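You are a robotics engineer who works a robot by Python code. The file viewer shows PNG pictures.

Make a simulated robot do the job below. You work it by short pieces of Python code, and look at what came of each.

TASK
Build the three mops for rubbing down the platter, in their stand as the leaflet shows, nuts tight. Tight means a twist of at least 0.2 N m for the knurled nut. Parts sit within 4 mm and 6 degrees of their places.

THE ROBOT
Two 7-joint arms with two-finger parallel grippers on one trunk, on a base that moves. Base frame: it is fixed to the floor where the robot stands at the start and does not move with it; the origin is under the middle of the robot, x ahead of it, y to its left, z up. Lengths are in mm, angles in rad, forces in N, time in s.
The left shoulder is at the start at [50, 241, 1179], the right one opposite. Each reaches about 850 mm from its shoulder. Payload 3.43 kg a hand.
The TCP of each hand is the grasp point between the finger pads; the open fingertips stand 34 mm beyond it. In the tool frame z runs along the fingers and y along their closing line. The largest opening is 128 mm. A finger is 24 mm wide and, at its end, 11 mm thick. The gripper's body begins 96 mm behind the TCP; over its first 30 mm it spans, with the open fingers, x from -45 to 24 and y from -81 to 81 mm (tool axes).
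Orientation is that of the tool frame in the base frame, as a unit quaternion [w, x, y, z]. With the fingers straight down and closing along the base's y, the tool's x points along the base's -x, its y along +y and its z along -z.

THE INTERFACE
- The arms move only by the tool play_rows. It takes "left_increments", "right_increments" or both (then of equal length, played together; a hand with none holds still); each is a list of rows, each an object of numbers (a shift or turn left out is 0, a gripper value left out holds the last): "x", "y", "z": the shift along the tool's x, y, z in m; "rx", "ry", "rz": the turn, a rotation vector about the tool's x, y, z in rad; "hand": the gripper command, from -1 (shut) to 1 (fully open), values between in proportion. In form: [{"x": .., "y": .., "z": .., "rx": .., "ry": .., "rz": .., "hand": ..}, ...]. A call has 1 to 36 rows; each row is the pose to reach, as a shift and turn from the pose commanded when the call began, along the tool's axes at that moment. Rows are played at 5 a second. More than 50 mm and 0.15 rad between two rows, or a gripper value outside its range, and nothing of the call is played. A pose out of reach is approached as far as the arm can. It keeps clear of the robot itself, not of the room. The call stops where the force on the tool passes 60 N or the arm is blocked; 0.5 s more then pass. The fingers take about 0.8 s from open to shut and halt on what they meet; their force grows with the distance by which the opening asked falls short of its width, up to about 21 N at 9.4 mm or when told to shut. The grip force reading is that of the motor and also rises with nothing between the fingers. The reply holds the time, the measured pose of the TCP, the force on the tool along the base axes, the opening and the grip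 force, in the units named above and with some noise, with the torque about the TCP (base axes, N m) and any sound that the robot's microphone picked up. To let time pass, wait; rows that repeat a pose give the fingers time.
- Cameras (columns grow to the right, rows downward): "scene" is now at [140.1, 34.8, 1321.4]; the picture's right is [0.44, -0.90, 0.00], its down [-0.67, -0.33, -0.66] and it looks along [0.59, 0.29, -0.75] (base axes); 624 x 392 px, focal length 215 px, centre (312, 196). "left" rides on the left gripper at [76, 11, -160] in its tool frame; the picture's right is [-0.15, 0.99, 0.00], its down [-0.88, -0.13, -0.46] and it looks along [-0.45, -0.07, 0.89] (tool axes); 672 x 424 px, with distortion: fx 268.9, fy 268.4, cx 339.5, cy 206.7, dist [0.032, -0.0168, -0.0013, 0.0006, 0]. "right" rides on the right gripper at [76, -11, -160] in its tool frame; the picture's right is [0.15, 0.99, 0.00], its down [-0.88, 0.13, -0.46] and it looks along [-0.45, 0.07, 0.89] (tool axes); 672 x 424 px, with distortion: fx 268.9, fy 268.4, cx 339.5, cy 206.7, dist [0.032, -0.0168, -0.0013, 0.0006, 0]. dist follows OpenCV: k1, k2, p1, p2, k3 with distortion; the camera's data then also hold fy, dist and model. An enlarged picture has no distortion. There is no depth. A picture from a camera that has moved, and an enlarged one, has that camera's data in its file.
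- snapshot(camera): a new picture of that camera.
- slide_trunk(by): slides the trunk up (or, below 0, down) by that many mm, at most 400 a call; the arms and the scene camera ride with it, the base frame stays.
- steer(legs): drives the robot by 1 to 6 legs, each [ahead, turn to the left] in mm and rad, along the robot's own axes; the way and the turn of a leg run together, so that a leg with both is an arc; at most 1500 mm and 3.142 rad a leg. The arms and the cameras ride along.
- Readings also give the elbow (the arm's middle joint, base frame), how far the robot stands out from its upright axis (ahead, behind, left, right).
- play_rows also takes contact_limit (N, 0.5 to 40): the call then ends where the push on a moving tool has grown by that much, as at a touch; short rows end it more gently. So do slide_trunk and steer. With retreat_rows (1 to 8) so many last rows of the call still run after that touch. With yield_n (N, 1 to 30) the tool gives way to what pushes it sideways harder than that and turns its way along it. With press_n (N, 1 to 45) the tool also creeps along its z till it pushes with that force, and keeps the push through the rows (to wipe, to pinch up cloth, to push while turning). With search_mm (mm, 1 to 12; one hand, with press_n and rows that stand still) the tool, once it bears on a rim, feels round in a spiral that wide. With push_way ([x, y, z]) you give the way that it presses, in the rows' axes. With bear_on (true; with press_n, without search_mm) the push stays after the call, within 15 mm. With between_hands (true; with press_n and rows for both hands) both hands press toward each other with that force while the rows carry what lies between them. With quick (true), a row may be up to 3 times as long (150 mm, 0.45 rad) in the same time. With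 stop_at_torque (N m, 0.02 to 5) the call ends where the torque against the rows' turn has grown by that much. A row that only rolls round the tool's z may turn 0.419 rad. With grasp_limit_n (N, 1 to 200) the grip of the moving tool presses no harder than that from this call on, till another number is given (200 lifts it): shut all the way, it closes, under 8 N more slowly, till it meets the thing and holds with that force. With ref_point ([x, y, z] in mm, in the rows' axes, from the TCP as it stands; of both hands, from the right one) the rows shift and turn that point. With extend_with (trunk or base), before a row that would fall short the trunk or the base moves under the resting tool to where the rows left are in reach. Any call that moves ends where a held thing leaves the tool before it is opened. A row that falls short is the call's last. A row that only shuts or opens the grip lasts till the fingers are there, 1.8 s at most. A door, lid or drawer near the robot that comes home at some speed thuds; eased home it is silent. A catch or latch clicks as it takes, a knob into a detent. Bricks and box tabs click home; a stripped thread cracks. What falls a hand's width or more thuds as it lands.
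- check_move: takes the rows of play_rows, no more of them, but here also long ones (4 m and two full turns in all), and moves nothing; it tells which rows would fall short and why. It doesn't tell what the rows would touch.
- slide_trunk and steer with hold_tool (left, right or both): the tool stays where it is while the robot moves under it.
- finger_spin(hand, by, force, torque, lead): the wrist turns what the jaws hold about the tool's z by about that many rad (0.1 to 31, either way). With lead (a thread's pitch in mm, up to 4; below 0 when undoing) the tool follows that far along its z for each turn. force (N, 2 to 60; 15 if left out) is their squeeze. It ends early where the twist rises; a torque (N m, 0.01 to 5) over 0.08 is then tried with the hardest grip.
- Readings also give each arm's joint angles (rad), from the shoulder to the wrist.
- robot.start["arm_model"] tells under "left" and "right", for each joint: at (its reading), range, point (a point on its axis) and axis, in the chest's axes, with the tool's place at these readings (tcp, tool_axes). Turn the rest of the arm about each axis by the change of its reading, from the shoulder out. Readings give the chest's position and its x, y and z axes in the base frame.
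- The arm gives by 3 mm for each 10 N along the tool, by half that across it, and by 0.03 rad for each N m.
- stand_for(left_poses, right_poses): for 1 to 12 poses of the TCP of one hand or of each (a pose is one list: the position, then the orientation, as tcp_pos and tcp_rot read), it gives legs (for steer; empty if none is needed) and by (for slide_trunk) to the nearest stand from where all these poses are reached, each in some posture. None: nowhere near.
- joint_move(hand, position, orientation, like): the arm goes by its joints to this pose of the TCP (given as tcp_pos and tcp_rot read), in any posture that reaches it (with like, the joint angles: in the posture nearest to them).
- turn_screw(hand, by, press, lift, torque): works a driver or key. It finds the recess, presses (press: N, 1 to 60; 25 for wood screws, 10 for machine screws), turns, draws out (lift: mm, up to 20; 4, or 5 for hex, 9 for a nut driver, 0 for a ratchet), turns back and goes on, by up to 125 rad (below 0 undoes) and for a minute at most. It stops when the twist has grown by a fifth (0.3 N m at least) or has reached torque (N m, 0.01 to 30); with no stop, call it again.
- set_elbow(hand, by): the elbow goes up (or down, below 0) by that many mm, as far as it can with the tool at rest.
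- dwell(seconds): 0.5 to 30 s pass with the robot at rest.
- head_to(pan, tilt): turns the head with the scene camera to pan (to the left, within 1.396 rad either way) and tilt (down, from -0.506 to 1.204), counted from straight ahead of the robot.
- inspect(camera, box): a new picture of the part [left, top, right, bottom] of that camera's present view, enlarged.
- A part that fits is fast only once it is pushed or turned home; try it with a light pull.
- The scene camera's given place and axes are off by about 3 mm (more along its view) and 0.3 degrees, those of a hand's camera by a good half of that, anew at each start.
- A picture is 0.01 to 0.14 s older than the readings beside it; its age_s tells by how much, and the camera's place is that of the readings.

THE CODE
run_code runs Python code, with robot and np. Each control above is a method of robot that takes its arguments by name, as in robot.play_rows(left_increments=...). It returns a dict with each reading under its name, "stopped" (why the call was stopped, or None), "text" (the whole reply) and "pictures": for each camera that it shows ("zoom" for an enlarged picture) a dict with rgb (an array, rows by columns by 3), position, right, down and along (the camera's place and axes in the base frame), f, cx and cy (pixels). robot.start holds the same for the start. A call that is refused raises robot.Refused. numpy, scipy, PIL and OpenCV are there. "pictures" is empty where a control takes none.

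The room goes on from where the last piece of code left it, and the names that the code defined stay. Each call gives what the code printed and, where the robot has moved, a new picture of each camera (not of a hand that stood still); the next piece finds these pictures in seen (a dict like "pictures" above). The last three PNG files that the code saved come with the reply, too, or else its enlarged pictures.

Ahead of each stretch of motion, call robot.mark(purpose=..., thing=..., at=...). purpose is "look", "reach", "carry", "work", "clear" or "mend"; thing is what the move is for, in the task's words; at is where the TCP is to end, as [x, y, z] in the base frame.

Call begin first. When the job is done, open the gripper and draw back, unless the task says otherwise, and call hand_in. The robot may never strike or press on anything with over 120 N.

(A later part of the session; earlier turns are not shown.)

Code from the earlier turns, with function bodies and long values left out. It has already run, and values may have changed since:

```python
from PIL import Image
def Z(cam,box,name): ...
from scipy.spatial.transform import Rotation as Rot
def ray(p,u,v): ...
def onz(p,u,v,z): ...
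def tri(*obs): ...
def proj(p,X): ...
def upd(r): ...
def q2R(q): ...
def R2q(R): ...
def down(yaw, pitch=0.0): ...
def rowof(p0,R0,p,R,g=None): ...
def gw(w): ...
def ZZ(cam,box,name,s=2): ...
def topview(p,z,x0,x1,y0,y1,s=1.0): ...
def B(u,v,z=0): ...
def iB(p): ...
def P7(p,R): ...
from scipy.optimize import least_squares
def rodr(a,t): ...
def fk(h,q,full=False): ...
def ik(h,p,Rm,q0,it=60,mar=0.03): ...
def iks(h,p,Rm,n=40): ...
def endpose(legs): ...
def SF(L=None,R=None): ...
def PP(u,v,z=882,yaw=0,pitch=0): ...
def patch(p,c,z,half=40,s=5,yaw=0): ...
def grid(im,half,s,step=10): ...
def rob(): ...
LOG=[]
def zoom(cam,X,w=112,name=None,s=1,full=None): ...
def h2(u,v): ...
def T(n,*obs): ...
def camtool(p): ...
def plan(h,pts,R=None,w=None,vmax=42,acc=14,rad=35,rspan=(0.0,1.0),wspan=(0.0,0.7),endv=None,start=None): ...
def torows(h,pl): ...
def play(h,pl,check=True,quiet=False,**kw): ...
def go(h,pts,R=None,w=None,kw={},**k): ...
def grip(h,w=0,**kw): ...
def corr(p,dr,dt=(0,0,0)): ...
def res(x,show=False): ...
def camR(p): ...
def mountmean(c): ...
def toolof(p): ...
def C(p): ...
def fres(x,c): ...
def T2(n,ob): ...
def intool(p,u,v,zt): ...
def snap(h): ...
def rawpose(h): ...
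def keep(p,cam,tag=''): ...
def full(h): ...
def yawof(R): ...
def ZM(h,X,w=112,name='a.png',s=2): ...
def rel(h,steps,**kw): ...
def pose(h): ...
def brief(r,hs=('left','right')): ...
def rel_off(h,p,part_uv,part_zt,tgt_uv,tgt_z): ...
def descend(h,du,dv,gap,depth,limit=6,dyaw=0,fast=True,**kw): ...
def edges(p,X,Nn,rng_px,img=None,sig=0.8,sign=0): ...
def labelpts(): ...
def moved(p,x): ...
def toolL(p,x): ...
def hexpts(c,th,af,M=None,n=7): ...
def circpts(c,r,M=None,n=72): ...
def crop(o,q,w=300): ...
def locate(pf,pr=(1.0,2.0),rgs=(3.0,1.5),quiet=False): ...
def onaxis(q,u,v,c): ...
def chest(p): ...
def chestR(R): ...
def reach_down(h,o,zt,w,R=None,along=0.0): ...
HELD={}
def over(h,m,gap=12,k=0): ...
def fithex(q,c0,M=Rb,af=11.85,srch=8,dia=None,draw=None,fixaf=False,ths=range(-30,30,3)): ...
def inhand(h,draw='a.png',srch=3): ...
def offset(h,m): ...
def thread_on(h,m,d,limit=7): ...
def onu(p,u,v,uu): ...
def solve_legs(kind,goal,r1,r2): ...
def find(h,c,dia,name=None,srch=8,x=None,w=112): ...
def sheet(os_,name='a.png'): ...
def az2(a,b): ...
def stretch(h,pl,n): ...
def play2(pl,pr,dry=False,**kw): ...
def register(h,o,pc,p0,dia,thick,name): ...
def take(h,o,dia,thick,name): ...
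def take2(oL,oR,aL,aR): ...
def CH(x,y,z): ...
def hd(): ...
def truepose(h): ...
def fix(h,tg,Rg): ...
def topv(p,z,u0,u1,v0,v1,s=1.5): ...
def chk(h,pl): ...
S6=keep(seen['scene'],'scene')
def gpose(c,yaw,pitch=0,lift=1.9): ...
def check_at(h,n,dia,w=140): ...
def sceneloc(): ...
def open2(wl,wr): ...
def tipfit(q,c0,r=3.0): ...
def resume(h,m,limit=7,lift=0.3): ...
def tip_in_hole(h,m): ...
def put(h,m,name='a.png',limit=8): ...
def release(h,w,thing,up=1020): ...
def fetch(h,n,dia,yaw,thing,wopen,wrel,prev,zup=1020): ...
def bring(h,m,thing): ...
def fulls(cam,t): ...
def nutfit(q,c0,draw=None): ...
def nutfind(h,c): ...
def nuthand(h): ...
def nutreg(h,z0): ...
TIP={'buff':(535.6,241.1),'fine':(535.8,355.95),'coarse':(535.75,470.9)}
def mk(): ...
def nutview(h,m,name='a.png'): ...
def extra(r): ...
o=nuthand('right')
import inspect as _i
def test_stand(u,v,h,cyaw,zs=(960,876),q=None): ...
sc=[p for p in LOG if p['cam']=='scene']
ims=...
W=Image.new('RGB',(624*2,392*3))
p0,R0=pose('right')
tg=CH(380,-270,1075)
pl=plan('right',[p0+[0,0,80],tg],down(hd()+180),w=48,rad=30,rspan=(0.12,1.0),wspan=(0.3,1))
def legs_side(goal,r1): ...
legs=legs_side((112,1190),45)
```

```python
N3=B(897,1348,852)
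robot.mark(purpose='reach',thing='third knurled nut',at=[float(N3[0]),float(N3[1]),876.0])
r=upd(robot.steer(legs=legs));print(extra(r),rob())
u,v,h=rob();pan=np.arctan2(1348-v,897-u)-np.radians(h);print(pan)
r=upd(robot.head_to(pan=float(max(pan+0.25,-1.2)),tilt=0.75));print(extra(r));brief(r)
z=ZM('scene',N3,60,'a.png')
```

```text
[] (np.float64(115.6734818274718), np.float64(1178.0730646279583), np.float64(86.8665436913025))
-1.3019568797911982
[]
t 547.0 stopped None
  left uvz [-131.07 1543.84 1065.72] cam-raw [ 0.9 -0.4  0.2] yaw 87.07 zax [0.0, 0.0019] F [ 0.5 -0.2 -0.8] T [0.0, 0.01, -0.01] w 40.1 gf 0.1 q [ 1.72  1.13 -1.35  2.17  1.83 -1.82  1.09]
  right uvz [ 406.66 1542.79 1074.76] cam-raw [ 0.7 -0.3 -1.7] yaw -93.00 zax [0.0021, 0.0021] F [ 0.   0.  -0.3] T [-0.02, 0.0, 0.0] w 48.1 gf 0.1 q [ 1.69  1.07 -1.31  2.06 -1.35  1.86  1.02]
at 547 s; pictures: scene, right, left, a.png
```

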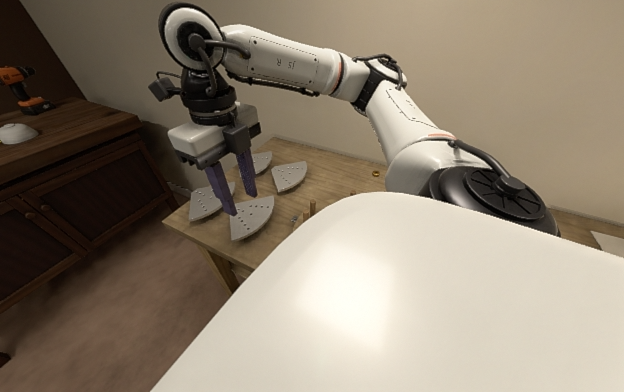

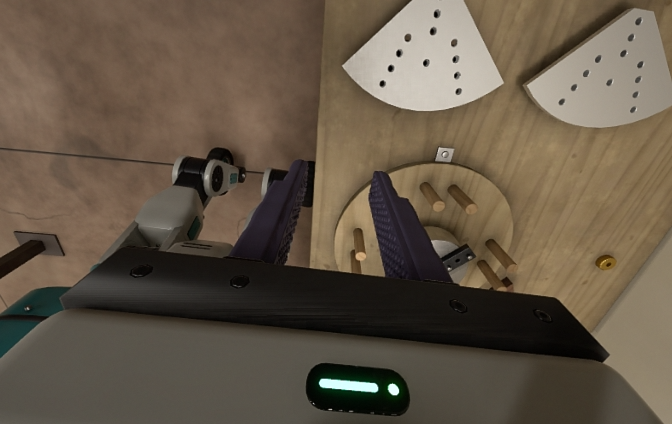

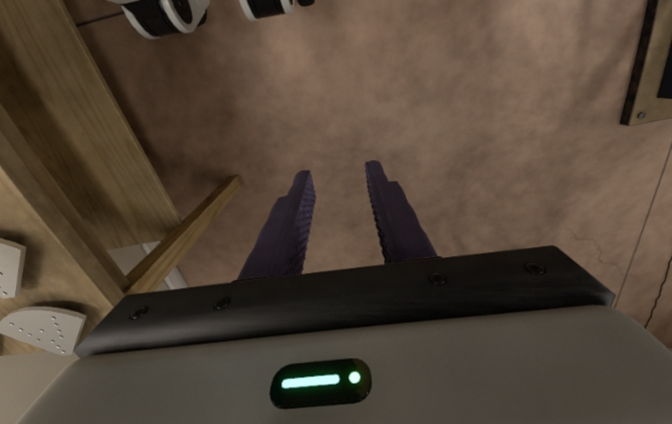

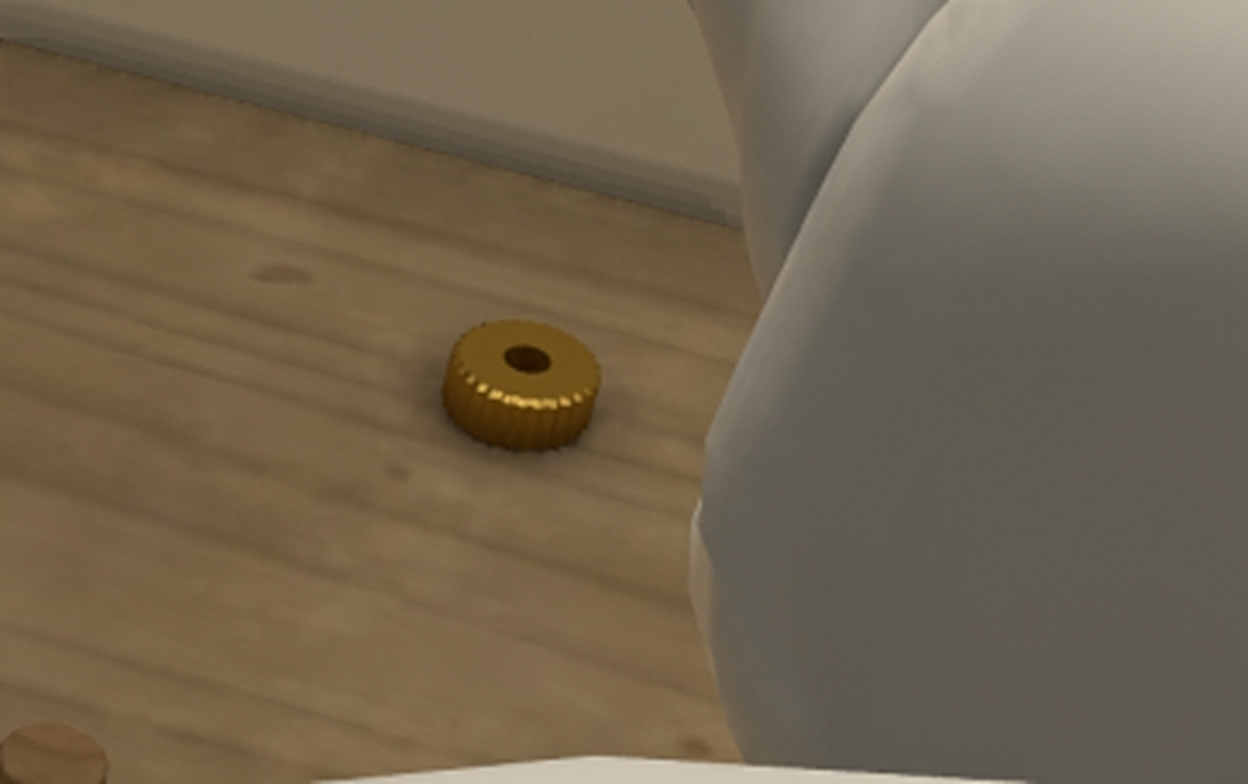

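```python
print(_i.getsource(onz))
zs_=z
for px in [(527/2,359/2)]: print('scene',iB(onz(C(zs_),px,852)) if True else None)
for px in [(100/2,62/2),(700/2,218/2)]: print('wall',iB(onz(C(zs_),px,840)))
zr_=ZM('right',N3,60,'a.png')
o=nutfit(C(zr_),N3);print(iB(o['c']),o['r'],o['inl']);Image.fromarray(o['im']).save('b.png')
```

```text
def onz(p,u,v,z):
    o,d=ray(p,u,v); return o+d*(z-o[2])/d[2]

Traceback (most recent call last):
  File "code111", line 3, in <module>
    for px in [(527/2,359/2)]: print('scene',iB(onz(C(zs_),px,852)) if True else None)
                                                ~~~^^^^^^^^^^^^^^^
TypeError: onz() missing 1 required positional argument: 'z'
at 547 s; pictures: none, as the robot has not moved
```

```python
print('scene',iB(onz(C(zs_),527/2,359/2,852)))
for px in [(100/2,62/2),(700/2,218/2)]: print('wall',iB(onz(C(zs_),*px,840)))
zr_=ZM('right',N3,60,'a.png')
o=nutfit(C(zr_),N3);print(iB(o['c']),o['r'],o['inl']);Image.fromarray(o['im']).save('b.png')
```

```text
scene [ 900.05 1355.3   852.  ]
wall [ 979.31 1461.64  840.  ]
wall [ 978.53 1338.09  840.  ]
[ 904.28 1352.75  852.  ] 4.376621630824331 36
at 547 s; pictures: a.png, b.png
```

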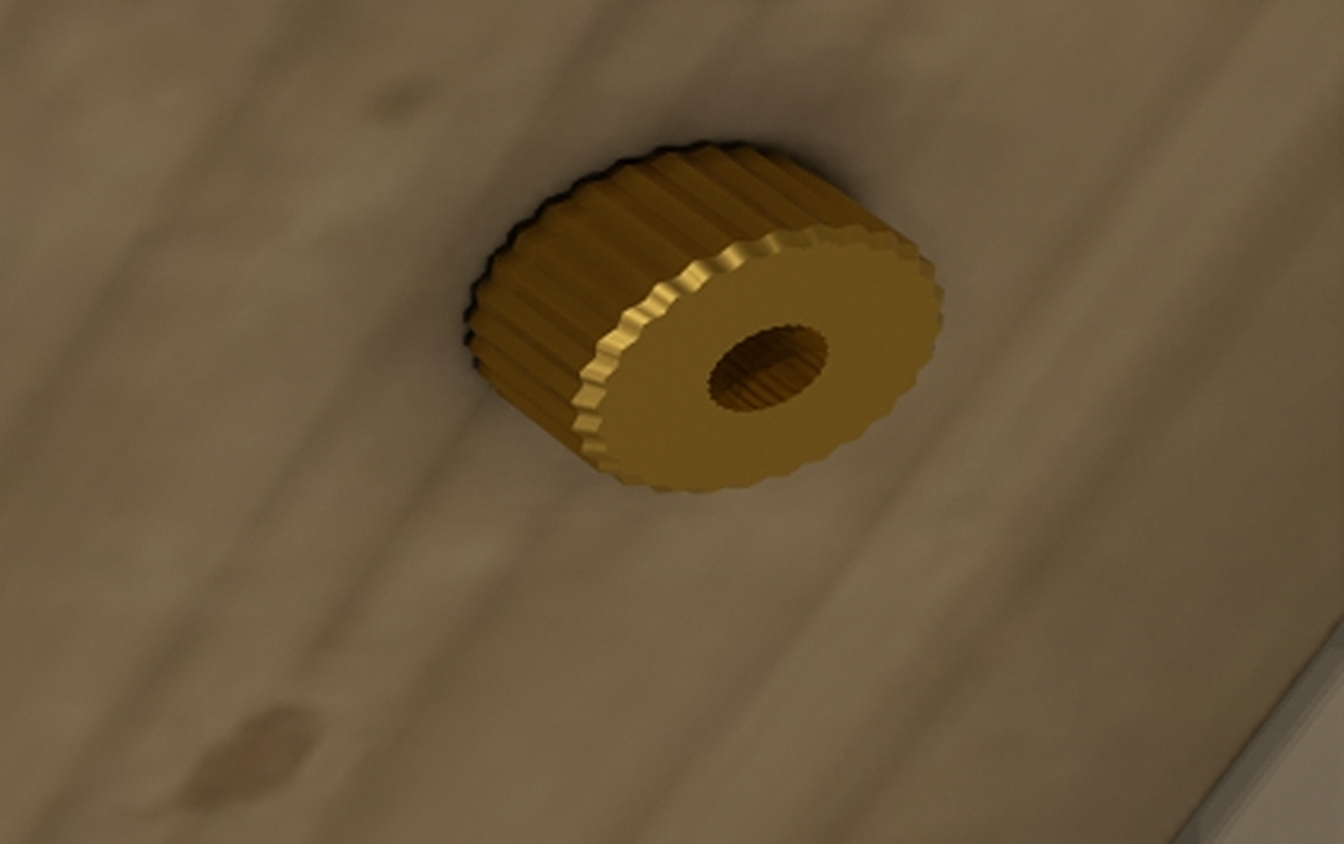

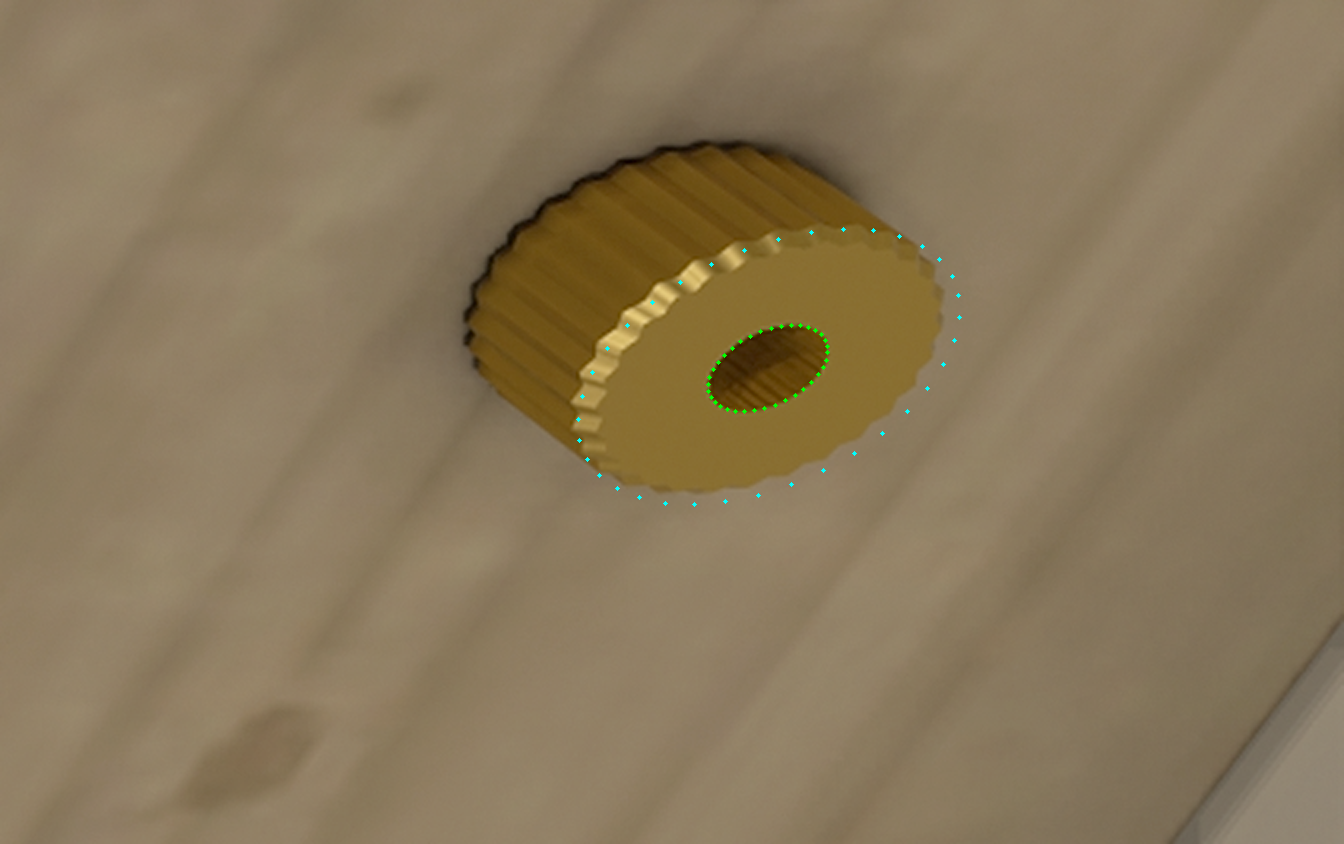

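```python
N3=B(902,1353.5,852)
tg,Rg=gpose(N3,0,lift=2.0);hov=tg+[0,0,24]
pl=plan('right',[B(880,1360,1010),hov+[0,0,35],hov],Rg,rad=[90,20],rspan=(0.0,0.78),vmax=42)
print(len(pl),[iB(p).round(0).tolist() for p,_,_ in pl])
if chk('right',pl):
    robot.mark(purpose='reach',thing='third knurled nut',at=[float(x) for x in tg])
    r=play('right',pl)
    o=nutfind('right',N3);Image.fromarray(o['im']).save('a.png')
```

```text
19 [[414.0, 1540.0, 1074.0], [433.0, 1533.0, 1071.0], [464.0, 1521.0, 1067.0], [500.0, 1507.0, 1062.0], [536.0, 1493.0, 1057.0], [571.0, 1479.0, 1052.0], [607.0, 1465.0, 1047.0], [643.0, 1452.0, 1042.0], [679.0, 1438.0, 1038.0], [714.0, 1424.0, 1033.0], [750.0, 1410.0, 1028.0], [786.0, 1396.0, 1023.0], [822.0, 1383.0, 1017.0], [856.0, 1369.0, 1006.0], [885.0, 1359.0, 984.0], [898.0, 1355.0, 949.0], [901.0, 1354.0, 923.0], [902.0, 1354.0, 906.0], [902.0, 1353.0, 900.0]]
19 every row is in reach
t 551.1 stopped None
  right uvz [ 902.7  1354.78  899.63] cam-raw [-0.7 -1.2 -0.5] yaw 0.03 zax [-0.0008, 0.0002] F [-0.3  0.6  0.5] T [-0.01, 0.0, -0.02] w 48.1 gf 0.0 q [ 1.32  1.71 -1.62  0.94 -1.36  1.36 -2.43]
nut [ 903.51 1354.22  852.  ] r 4.35 inl 36 in tool [-1.14  0.05 47.36]
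at 551 s; pictures: scene, right, a.png
```

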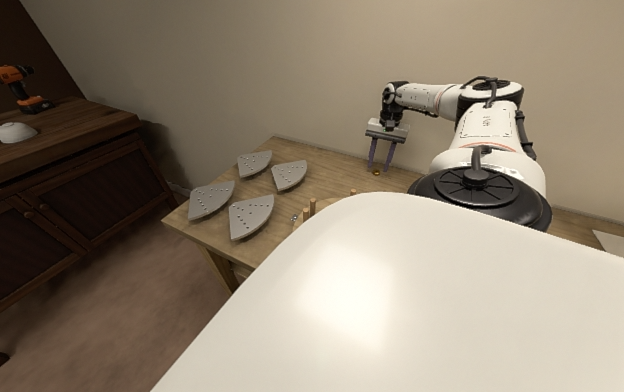

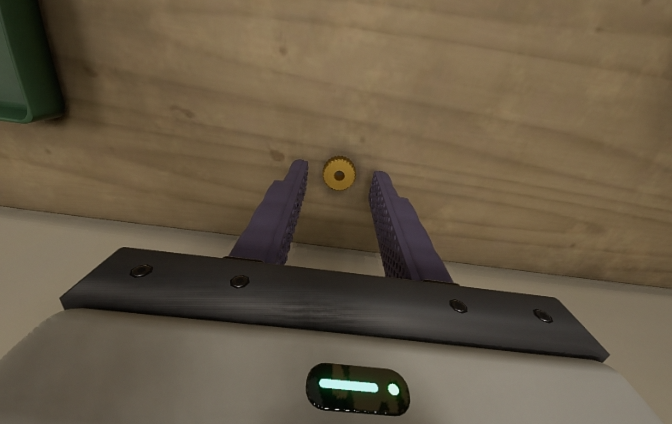

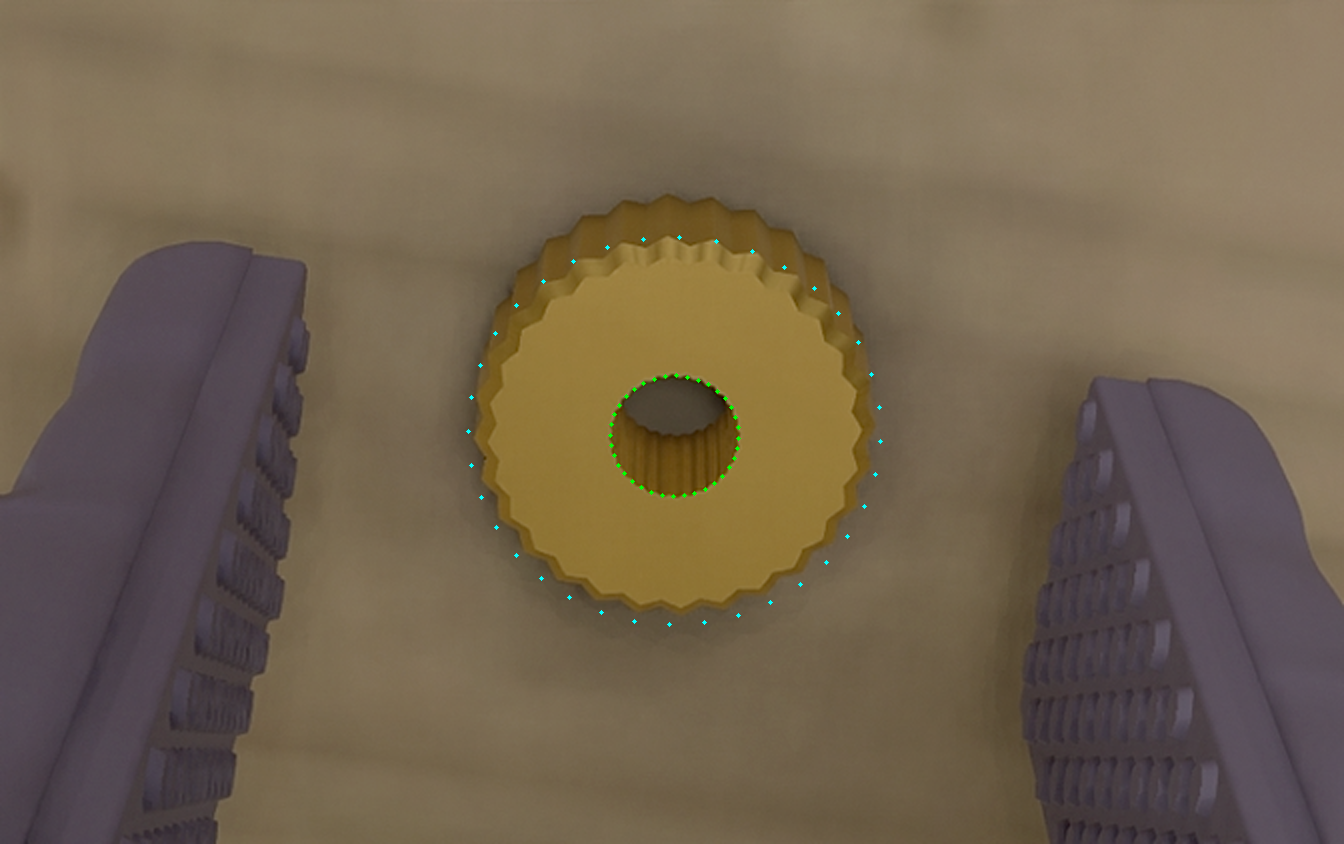

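```python
d=o['d'];dz=876.0-pose('right')[0][2]
r=rel('right',[(-d[0]*0.6,d[1]*0.6,dz*0.35),(-d[0],d[1],dz*0.8),(-d[0],d[1],dz)])
o=nutfind('right',o['c']);Image.fromarray(o['im']).save('a.png')
z0=pose('right')[0][2]
if o['ok'] and abs(o['d'][0])<0.8 and abs(o['d'][1])<1.5:
    r=grip('right')
    o=nutreg('right',z0);Image.fromarray(o['im']).save('b.png')
```

```text
t 552.1 stopped None
  right uvz [ 903.45 1355.11  877.23] cam-raw [-0.6 -0.5 -1.3] yaw 0.05 zax [0.0009, -0.0003] F [-0.3 -0.1 -0.2] T [-0.01, 0.03, 0.01] w 48.1 gf 0.1 q [ 1.29  1.69 -1.69  0.9  -1.29  1.28 -2.45]
nut [ 903.23 1354.82  852.  ] r 4.35 inl 36 in tool [-0.02 -0.04 24.56]
t 553.0 stopped None
  right uvz [ 903.47 1355.15  877.03] cam-raw [-0.6 -0.4 -1.3] yaw 0.06 zax [0.0009, -0.0004] F [ 0.7 -0.9 -0.2] T [0.01, 0.01, -0.01] w 25.8 gf 21.4 q [ 1.29  1.69 -1.69  0.9  -1.29  1.28 -2.45]
nut in hand [-0.26 -0.15 25.13] r 4.37 inl 36
at 553 s; pictures: scene, right, a.png, b.png
```

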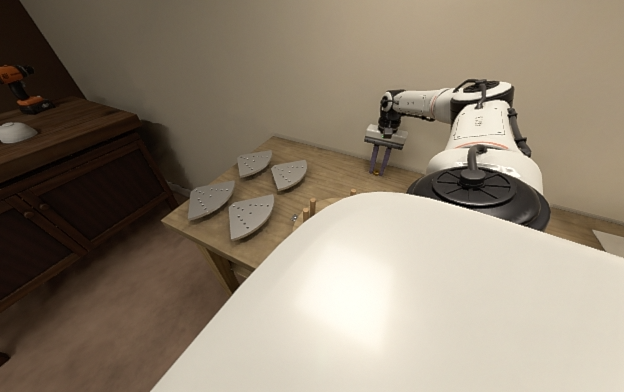

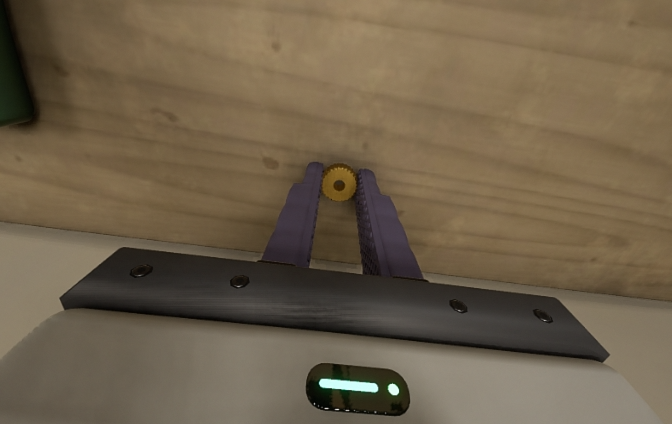

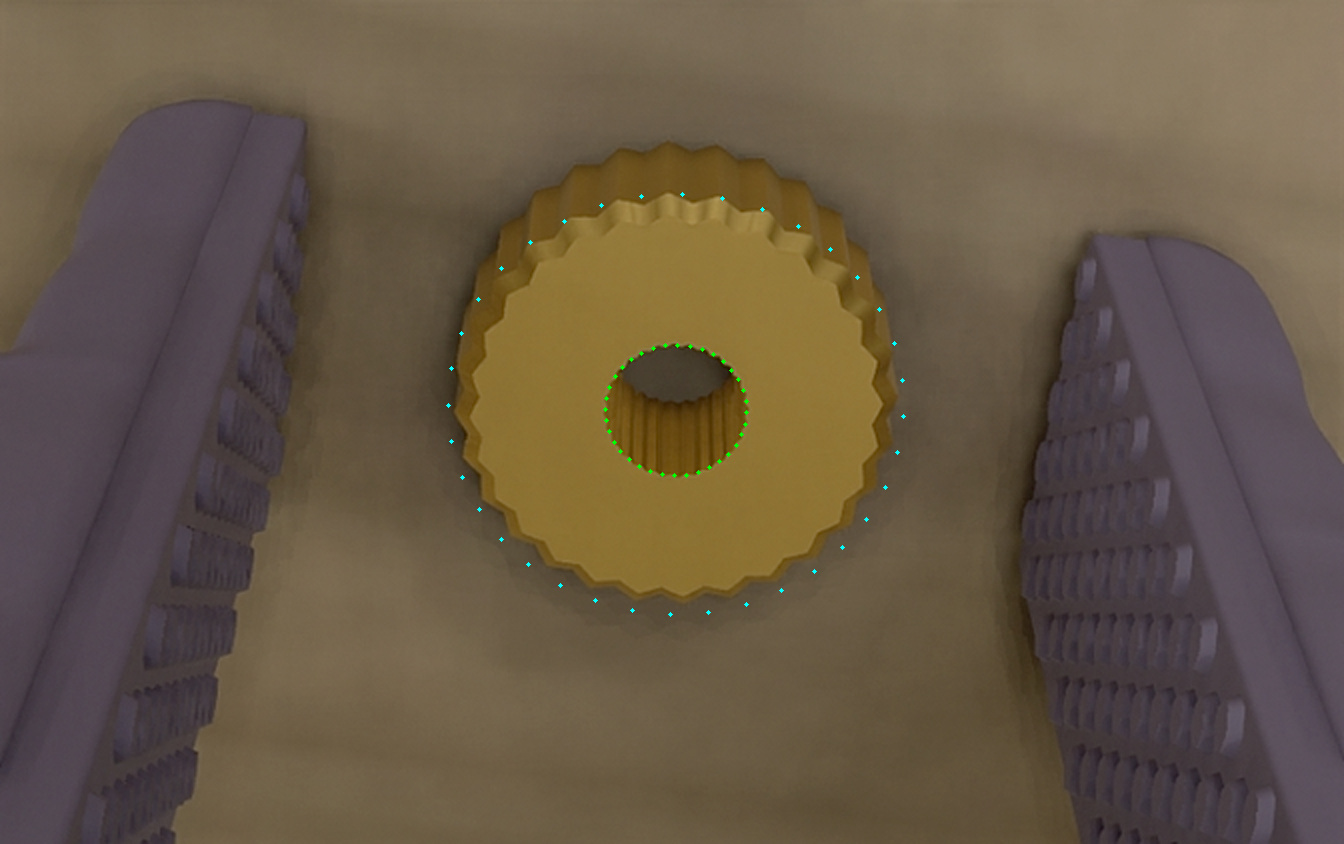

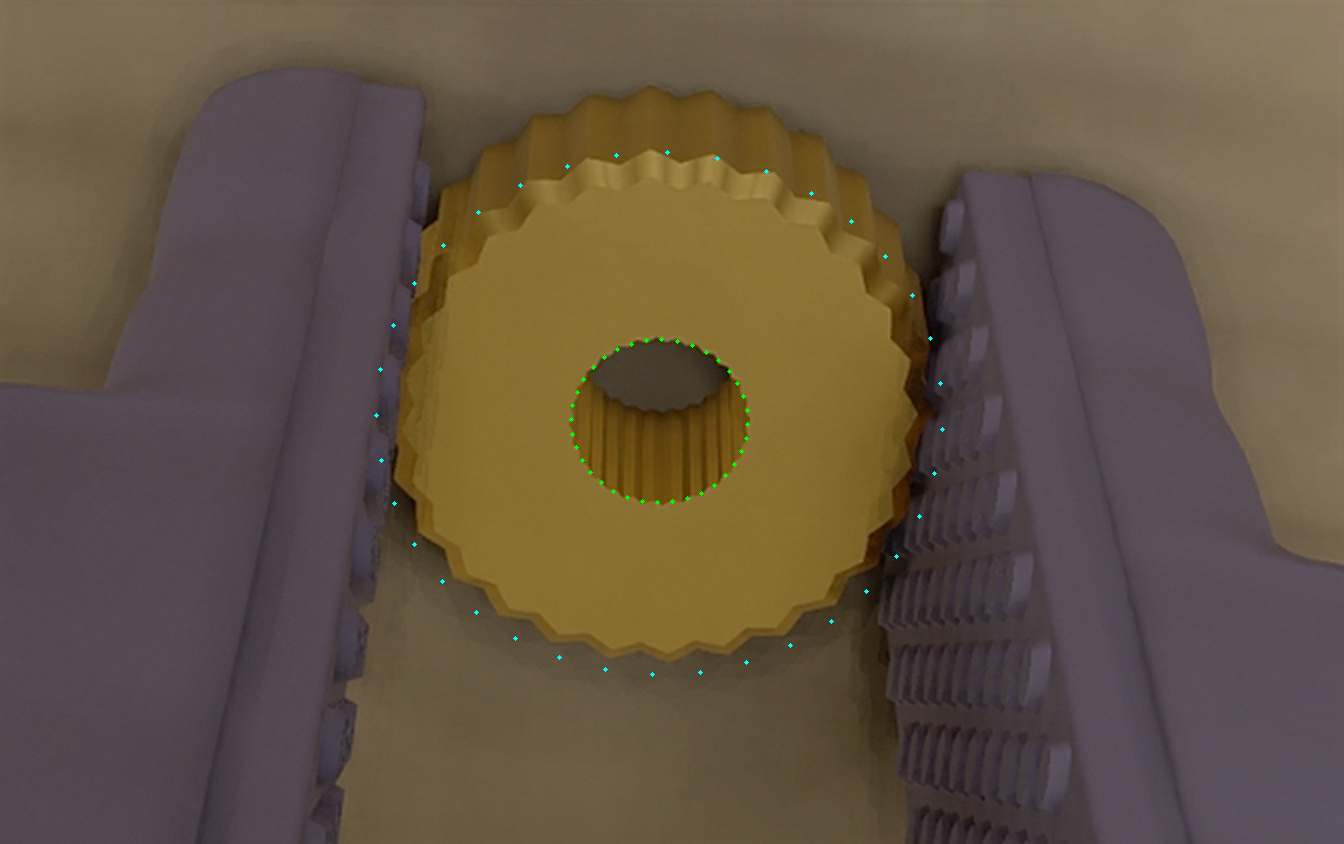

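```python
p0,R0=pose('right');tg=CH(385,-215,1065)
pl=plan('right',[p0+[0,0,60],p0+B(-40,10,150),tg],down(hd()),rad=[25,70],rspan=(0.2,1.0),vmax=42)
print(len(pl),[iB(p).round(0).tolist() for p,_,_ in pl])
fin=B(*TIP['fine'],990)
if chk('right',pl):
    robot.mark(purpose='carry',thing='third knurled nut',at=[float(x) for x in fin])
    r=play('right',pl)
    u,v,h=rob();t2=-np.radians(h);r2=60
    s=least_squares(lambda x:[iB([*endpose([[x[0],0.0],[abs(t2)*r2,t2]])[:2],0])[1]-395],[-850])
    legs=[[float(s.x[0]),0.0],[float(abs(t2)*r2),float(t2)]];print(legs,iB([*endpose(legs)[:2],0]))
    if 24.5<r['right_gripper_width']<27:
        r=upd(robot.steer(legs=legs));print(extra(r),rob())
        r=upd(robot.head_to(pan=0.0,tilt=0.9));brief(r)
        o=nuthand('right');Image.fromarray(o['im']).save('a.png')
```

```text
20 [[903.0, 1355.0, 885.0], [903.0, 1355.0, 907.0], [899.0, 1356.0, 942.0], [884.0, 1360.0, 980.0], [858.0, 1368.0, 1010.0], [822.0, 1380.0, 1025.0], [784.0, 1394.0, 1032.0], [746.0, 1408.0, 1036.0], [707.0, 1422.0, 1039.0], [669.0, 1436.0, 1041.0], [630.0, 1450.0, 1044.0], [592.0, 1464.0, 1047.0], [553.0, 1478.0, 1050.0], [515.0, 1492.0, 1053.0], [476.0, 1506.0, 1056.0], [438.0, 1520.0, 1059.0], [401.0, 1533.0, 1061.0], [374.0, 1543.0, 1063.0], [358.0, 1549.0, 1065.0], [351.0, 1551.0, 1065.0]]
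20 every row is in reach
t 557.5 stopped None
  right uvz [ 352.71 1550.32 1064.4 ] cam-raw [-0.5 -0.5 -1.6] yaw 86.88 zax [-0.0024, 0.0013] F [ 0.3 -0.1 -0.5] T [0.0, 0.0, 0.0] w 25.8 gf 20.8 q [ 1.72  0.92 -1.36  2.05 -1.34  1.81 -1.97]
[[-841.3435373262448, 0.0], [90.96643183444425, -1.5161071972407374]] [129.66 395.     0.  ]
[] (np.float64(135.7704891683058), np.float64(402.26839830018827), np.float64(0.6363955241135919))
t 567.4 stopped None
  left uvz [ 480.68  670.32 1065.68] cam-raw [-1.5  0.9  0.8] yaw 0.50 zax [0.0024, 0.0013] F [ 0.9 -0.6 -0.5] T [0.02, 0.02, 0.02] w 40.1 gf 0.0 q [ 1.74  1.13 -1.36  2.17  1.84 -1.83  1.08]
  right uvz [ 519.2   186.95 1064.81] cam-raw [-0.6 -1.  -1.4] yaw 0.34 zax [-0.0001, 0.0031] F [-0.3 -0.3 -0.7] T [0.0, 0.01, -0.01] w 25.8 gf 21.0 q [ 1.71  0.92 -1.36  2.05 -1.34  1.81 -1.97]
nut in hand [-0.21 -0.18 25.13] r 4.37 inl 31
at 567 s; pictures: scene, right, left, a.png
```

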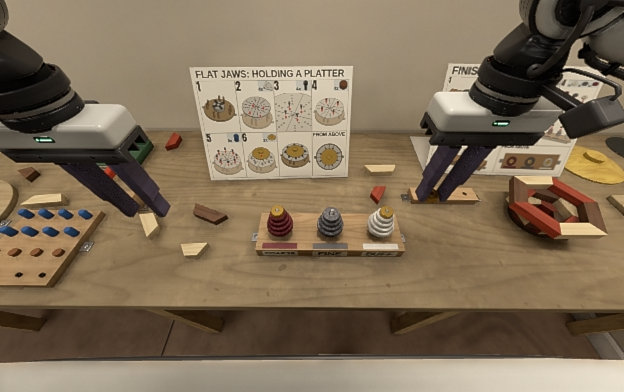

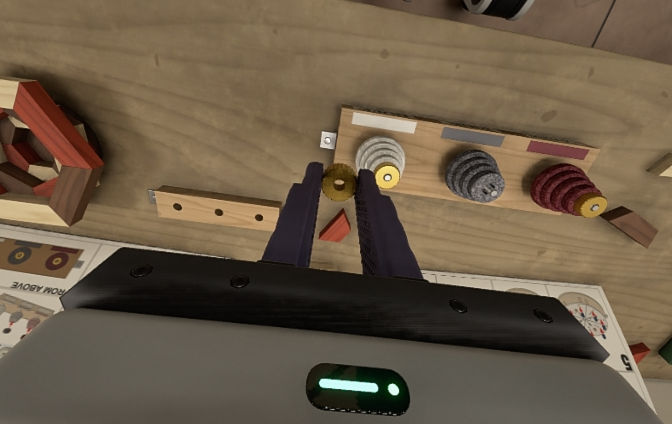

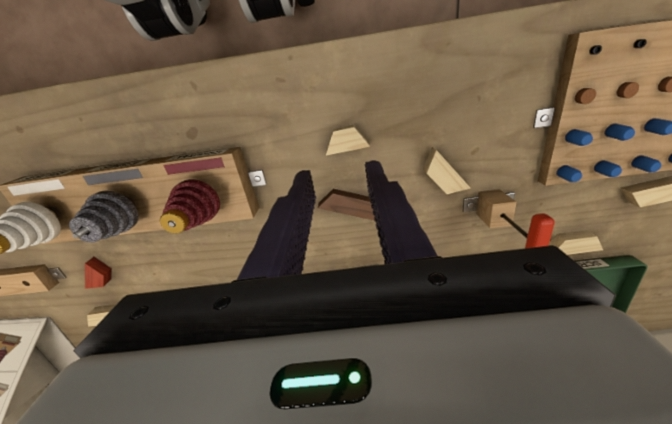

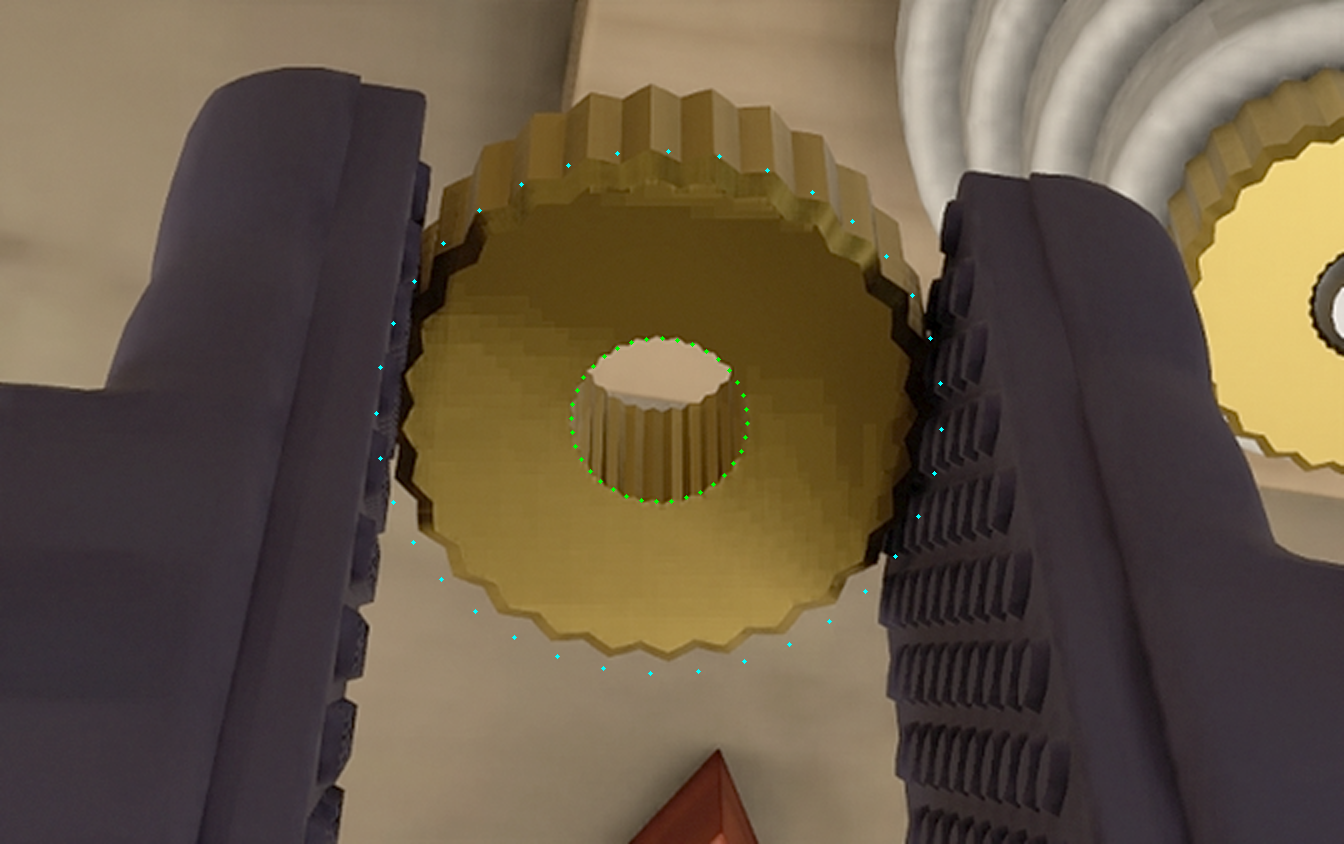

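```python
TIP['fine']=(535.6,355.8)
tg,Rg=over('right','fine',gap=9);tg,Rg=fix('right',tg,Rg);print(iB(tg),yawof(Rg)-13)
pl=plan('right',[tg+[0,0,38],tg],Rg,rad=40)
print(len(pl),[iB(p).round(0).tolist() for p,_,_ in pl])
robot.mark(purpose='carry',thing='third knurled nut onto the fine mandrel',at=[float(x) for x in tg-[0,0,18]])
r=play('right',pl)
o=nuthand('right');d=offset('right','fine')
q,pc=nutview('right','fine','a.png')
z=ZM('scene',B(*TIP['fine'],965),70,'b.png')
```

```text
[ 535.52  355.1  1008.61] -0.12708071148367317
8 [[520.0, 195.0, 1064.0], [522.0, 216.0, 1062.0], [525.0, 251.0, 1058.0], [529.0, 291.0, 1054.0], [533.0, 329.0, 1048.0], [535.0, 351.0, 1032.0], [536.0, 355.0, 1015.0], [536.0, 355.0, 1009.0]]
t 569.5 stopped None
  right uvz [ 534.37  356.28 1008.4 ] cam-raw [ 3.  -1.6 -2.2] yaw -0.09 zax [0.0049, 0.0046] F [-1.1  0.4 -0.7] T [0.0, 0.01, 0.01] w 25.8 gf 20.5 q [ 1.65  0.4  -1.48  1.84 -1.48  1.66 -1.68]
nut in hand [-0.22 -0.16 25.13] r 4.38 inl 33
locate [0.32 0.69 1.17] mrad [-2.81 -3.15  2.3 ] inl 95 rms 0.14
part [537.07 355.82 983.56] offset du -1.47 dv -0.02 gap 9.6 dyaw 0.0 tilt [-0.008, -0.003]
nut in hand [-0.22 -0.16 25.13] r 4.39 inl 33
nut [537.07 355.82 983.56] bottom over tip 9.6 tilt [0.0086, 0.0029]
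at 569 s; pictures: scene, right, a.png, b.png
```

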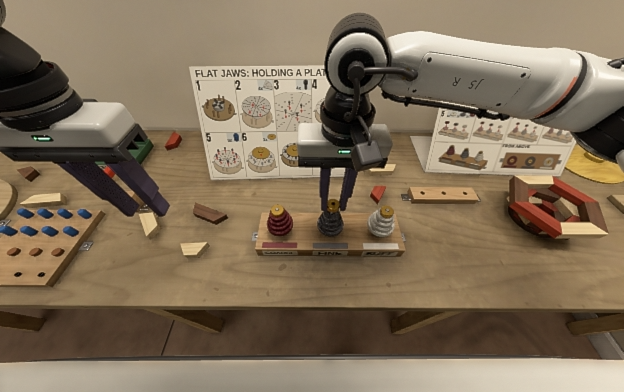

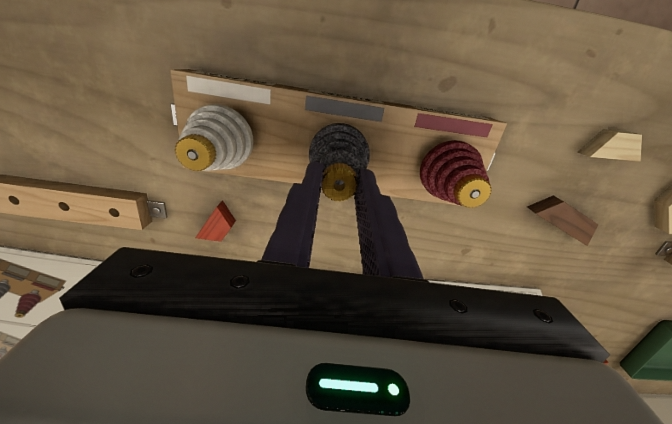

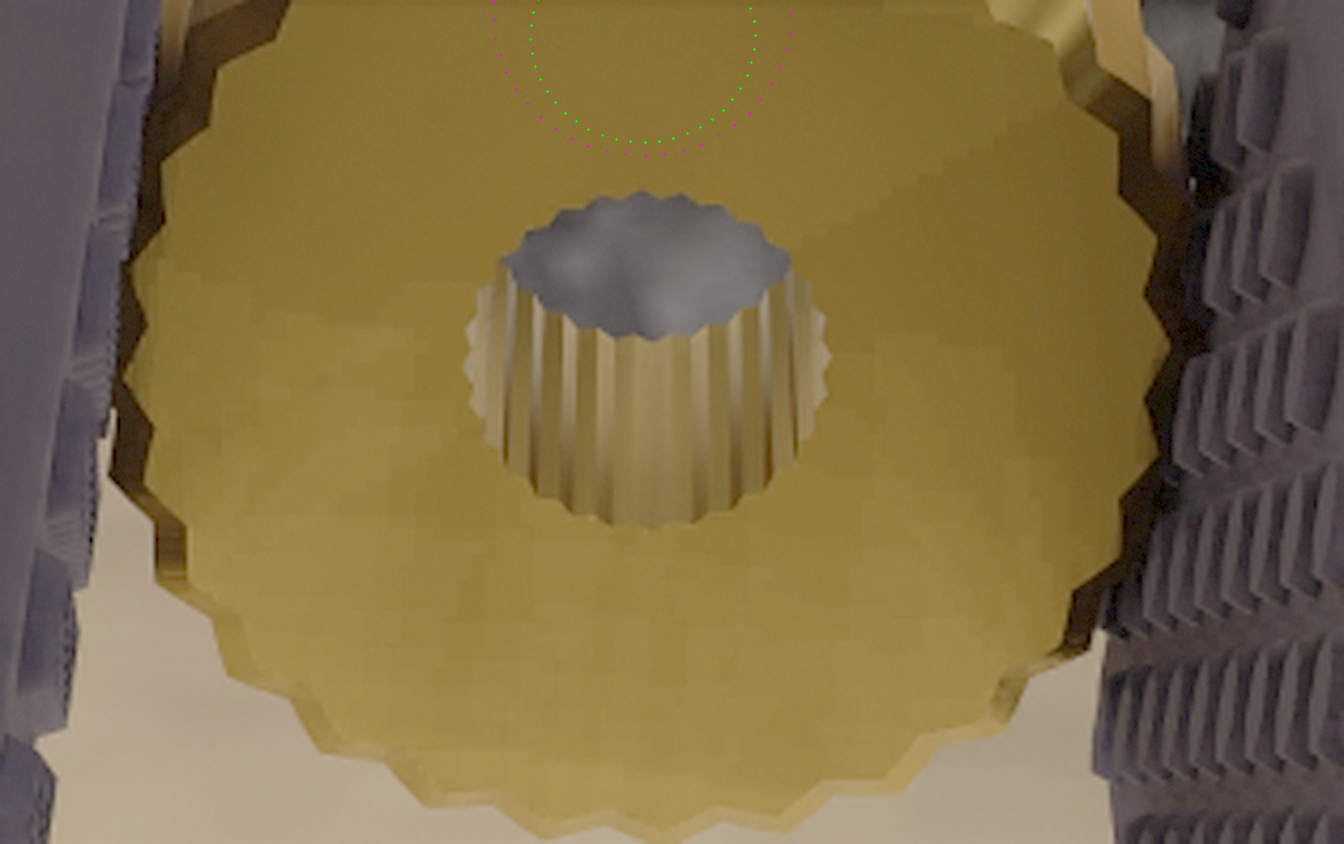

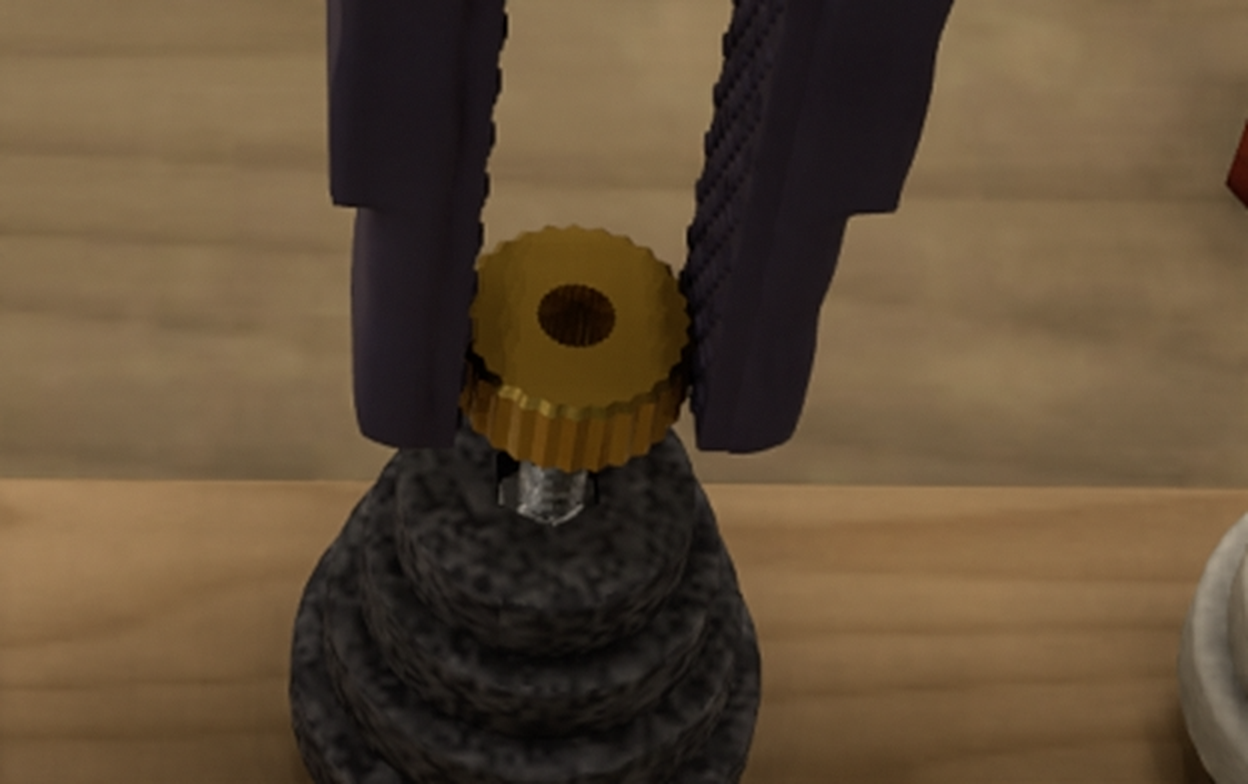

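```python
p0,R0=pose('right');c=HELD['right']['c']
zt_=B(0.0065,0.003,-1);zt_/=np.linalg.norm(zt_);R1=Rot.from_rotvec(np.cross(zt_,[0,0,-1]))*R0
sh=R0.apply(c)-R1.apply(c)
pl=[(p0+sh+B(d[0],d[1],-(d[2]-1.5)*0.5),R1,None),(p0+sh+B(d[0],d[1],-(d[2]-1.5)),R1,None)]
r=play('right',pl)
d=offset('right','fine')
q,pc=nutview('right','fine','a.png')
```

```text
t 570.1 stopped None
  right uvz [ 533.15  355.22 1000.29] cam-raw [0.7 0.4 0.4] yaw -0.05 zax [-0.0032, -0.0045] F [ 0.1 -0.2 -0.4] T [0.03, 0.0, 0.01] w 25.8 gf 21.1 q [ 1.64  0.39 -1.49  1.84 -1.48  1.66 -1.68]
locate [ 0.16  0.74 -0.05] mrad [-1.52  0.47  0.39] inl 156 rms 0.14
part [533.67 355.59 975.25] offset du 1.93 dv 0.21 gap 1.3 dyaw 0.0 tilt [0.005, 0.006]
nut in hand [-0.23 -0.15 25.13] r 4.36 inl 34
nut [533.68 355.6  975.25] bottom over tip 1.3 tilt [-0.0043, -0.0068]
at 570 s; pictures: scene, right, a.png
```

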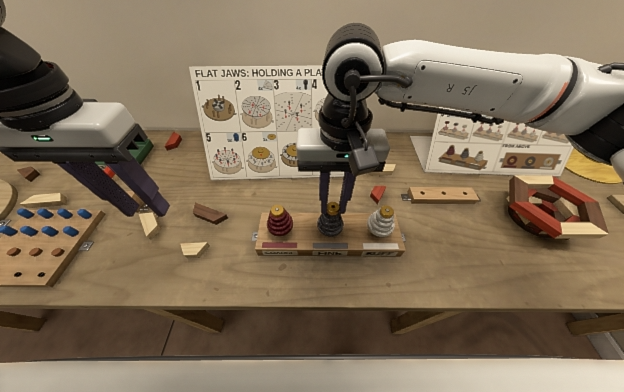

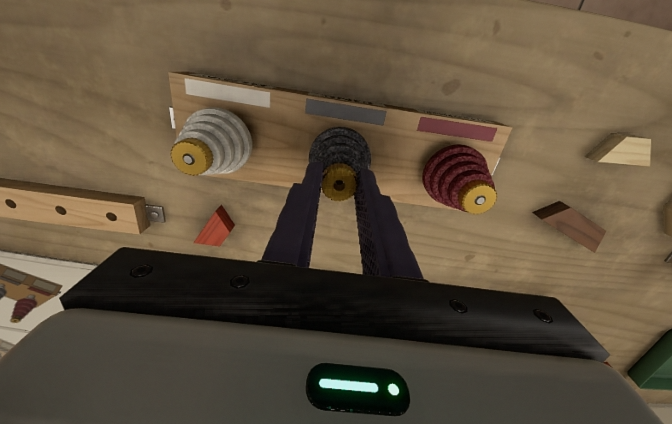

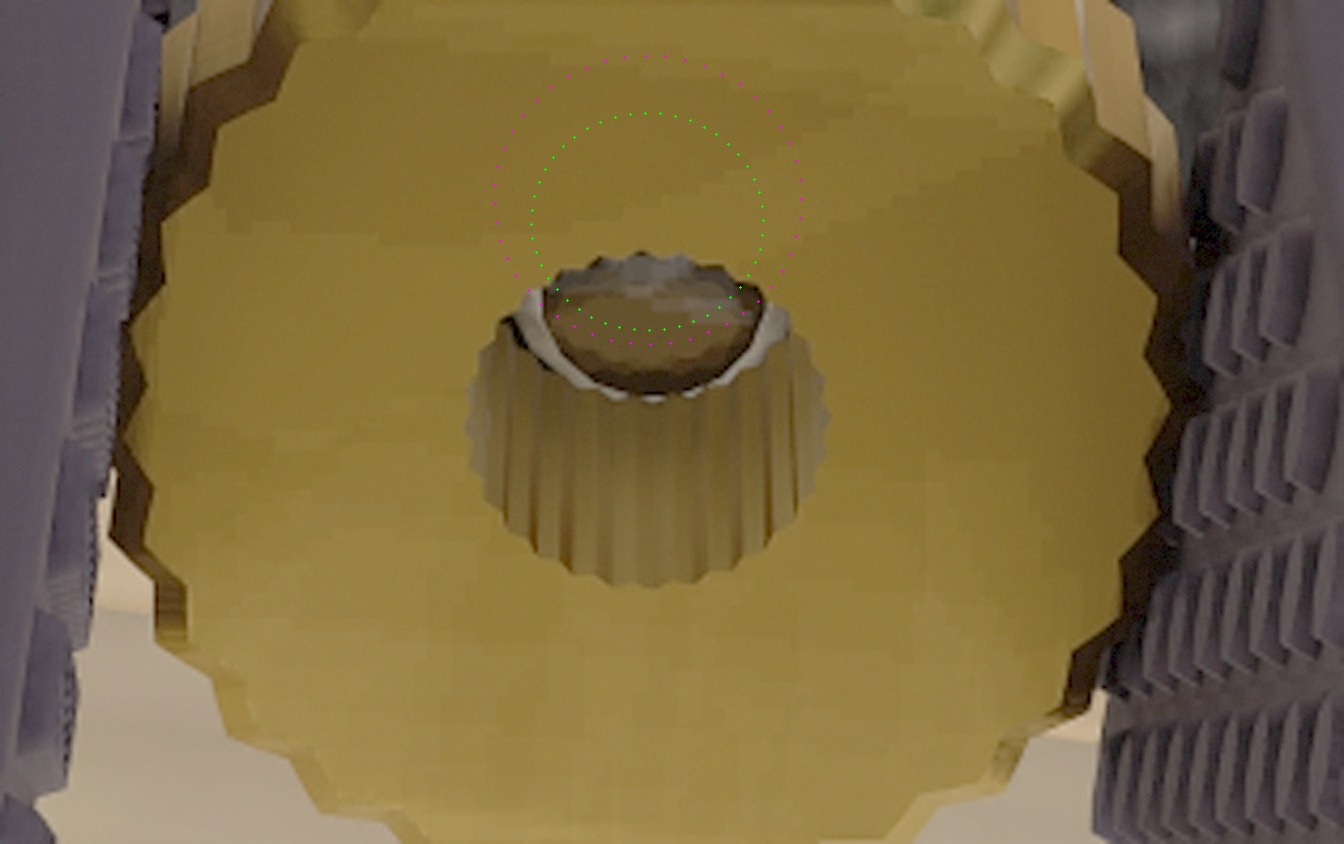

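```python
p0,R0=pose('right');c=HELD['right']['c']
zt_=B(-0.0035,-0.005,-1);zt_/=np.linalg.norm(zt_);R1=Rot.from_rotvec(np.cross(zt_,[0,0,-1]))*R0
sh=R0.apply(c)-R1.apply(c)
r=play('right',[(p0+sh+B(1.85,0.18,-0.5),R1,None)])
d=offset('right','fine')
q,pc=nutview('right','fine','a.png')
```

```text
t 570.8 stopped None
  right uvz [ 534.71  355.11 1000.19] cam-raw [ 1.4  0.7 -1.6] yaw -0.07 zax [-0.0038, 0.0045] F [-0.8 -0.4 -1.2] T [0.0, 0.03, 0.01] w 25.8 gf 21.0 q [ 1.63  0.4  -1.49  1.84 -1.49  1.65 -1.69]
locate [-0.15  0.22  1.04] mrad [-0.99  0.64  0.12] inl 156 rms 0.14
part [535.34 355.4  975.23] offset du 0.26 dv 0.40 gap 1.2 dyaw 0.1 tilt [0.004, -0.002]
nut in hand [-0.23 -0.17 25.13] r 4.36 inl 31
nut [535.33 355.39 975.23] bottom over tip 1.2 tilt [-0.0029, 0.0014]
at 571 s; pictures: scene, a.png
```

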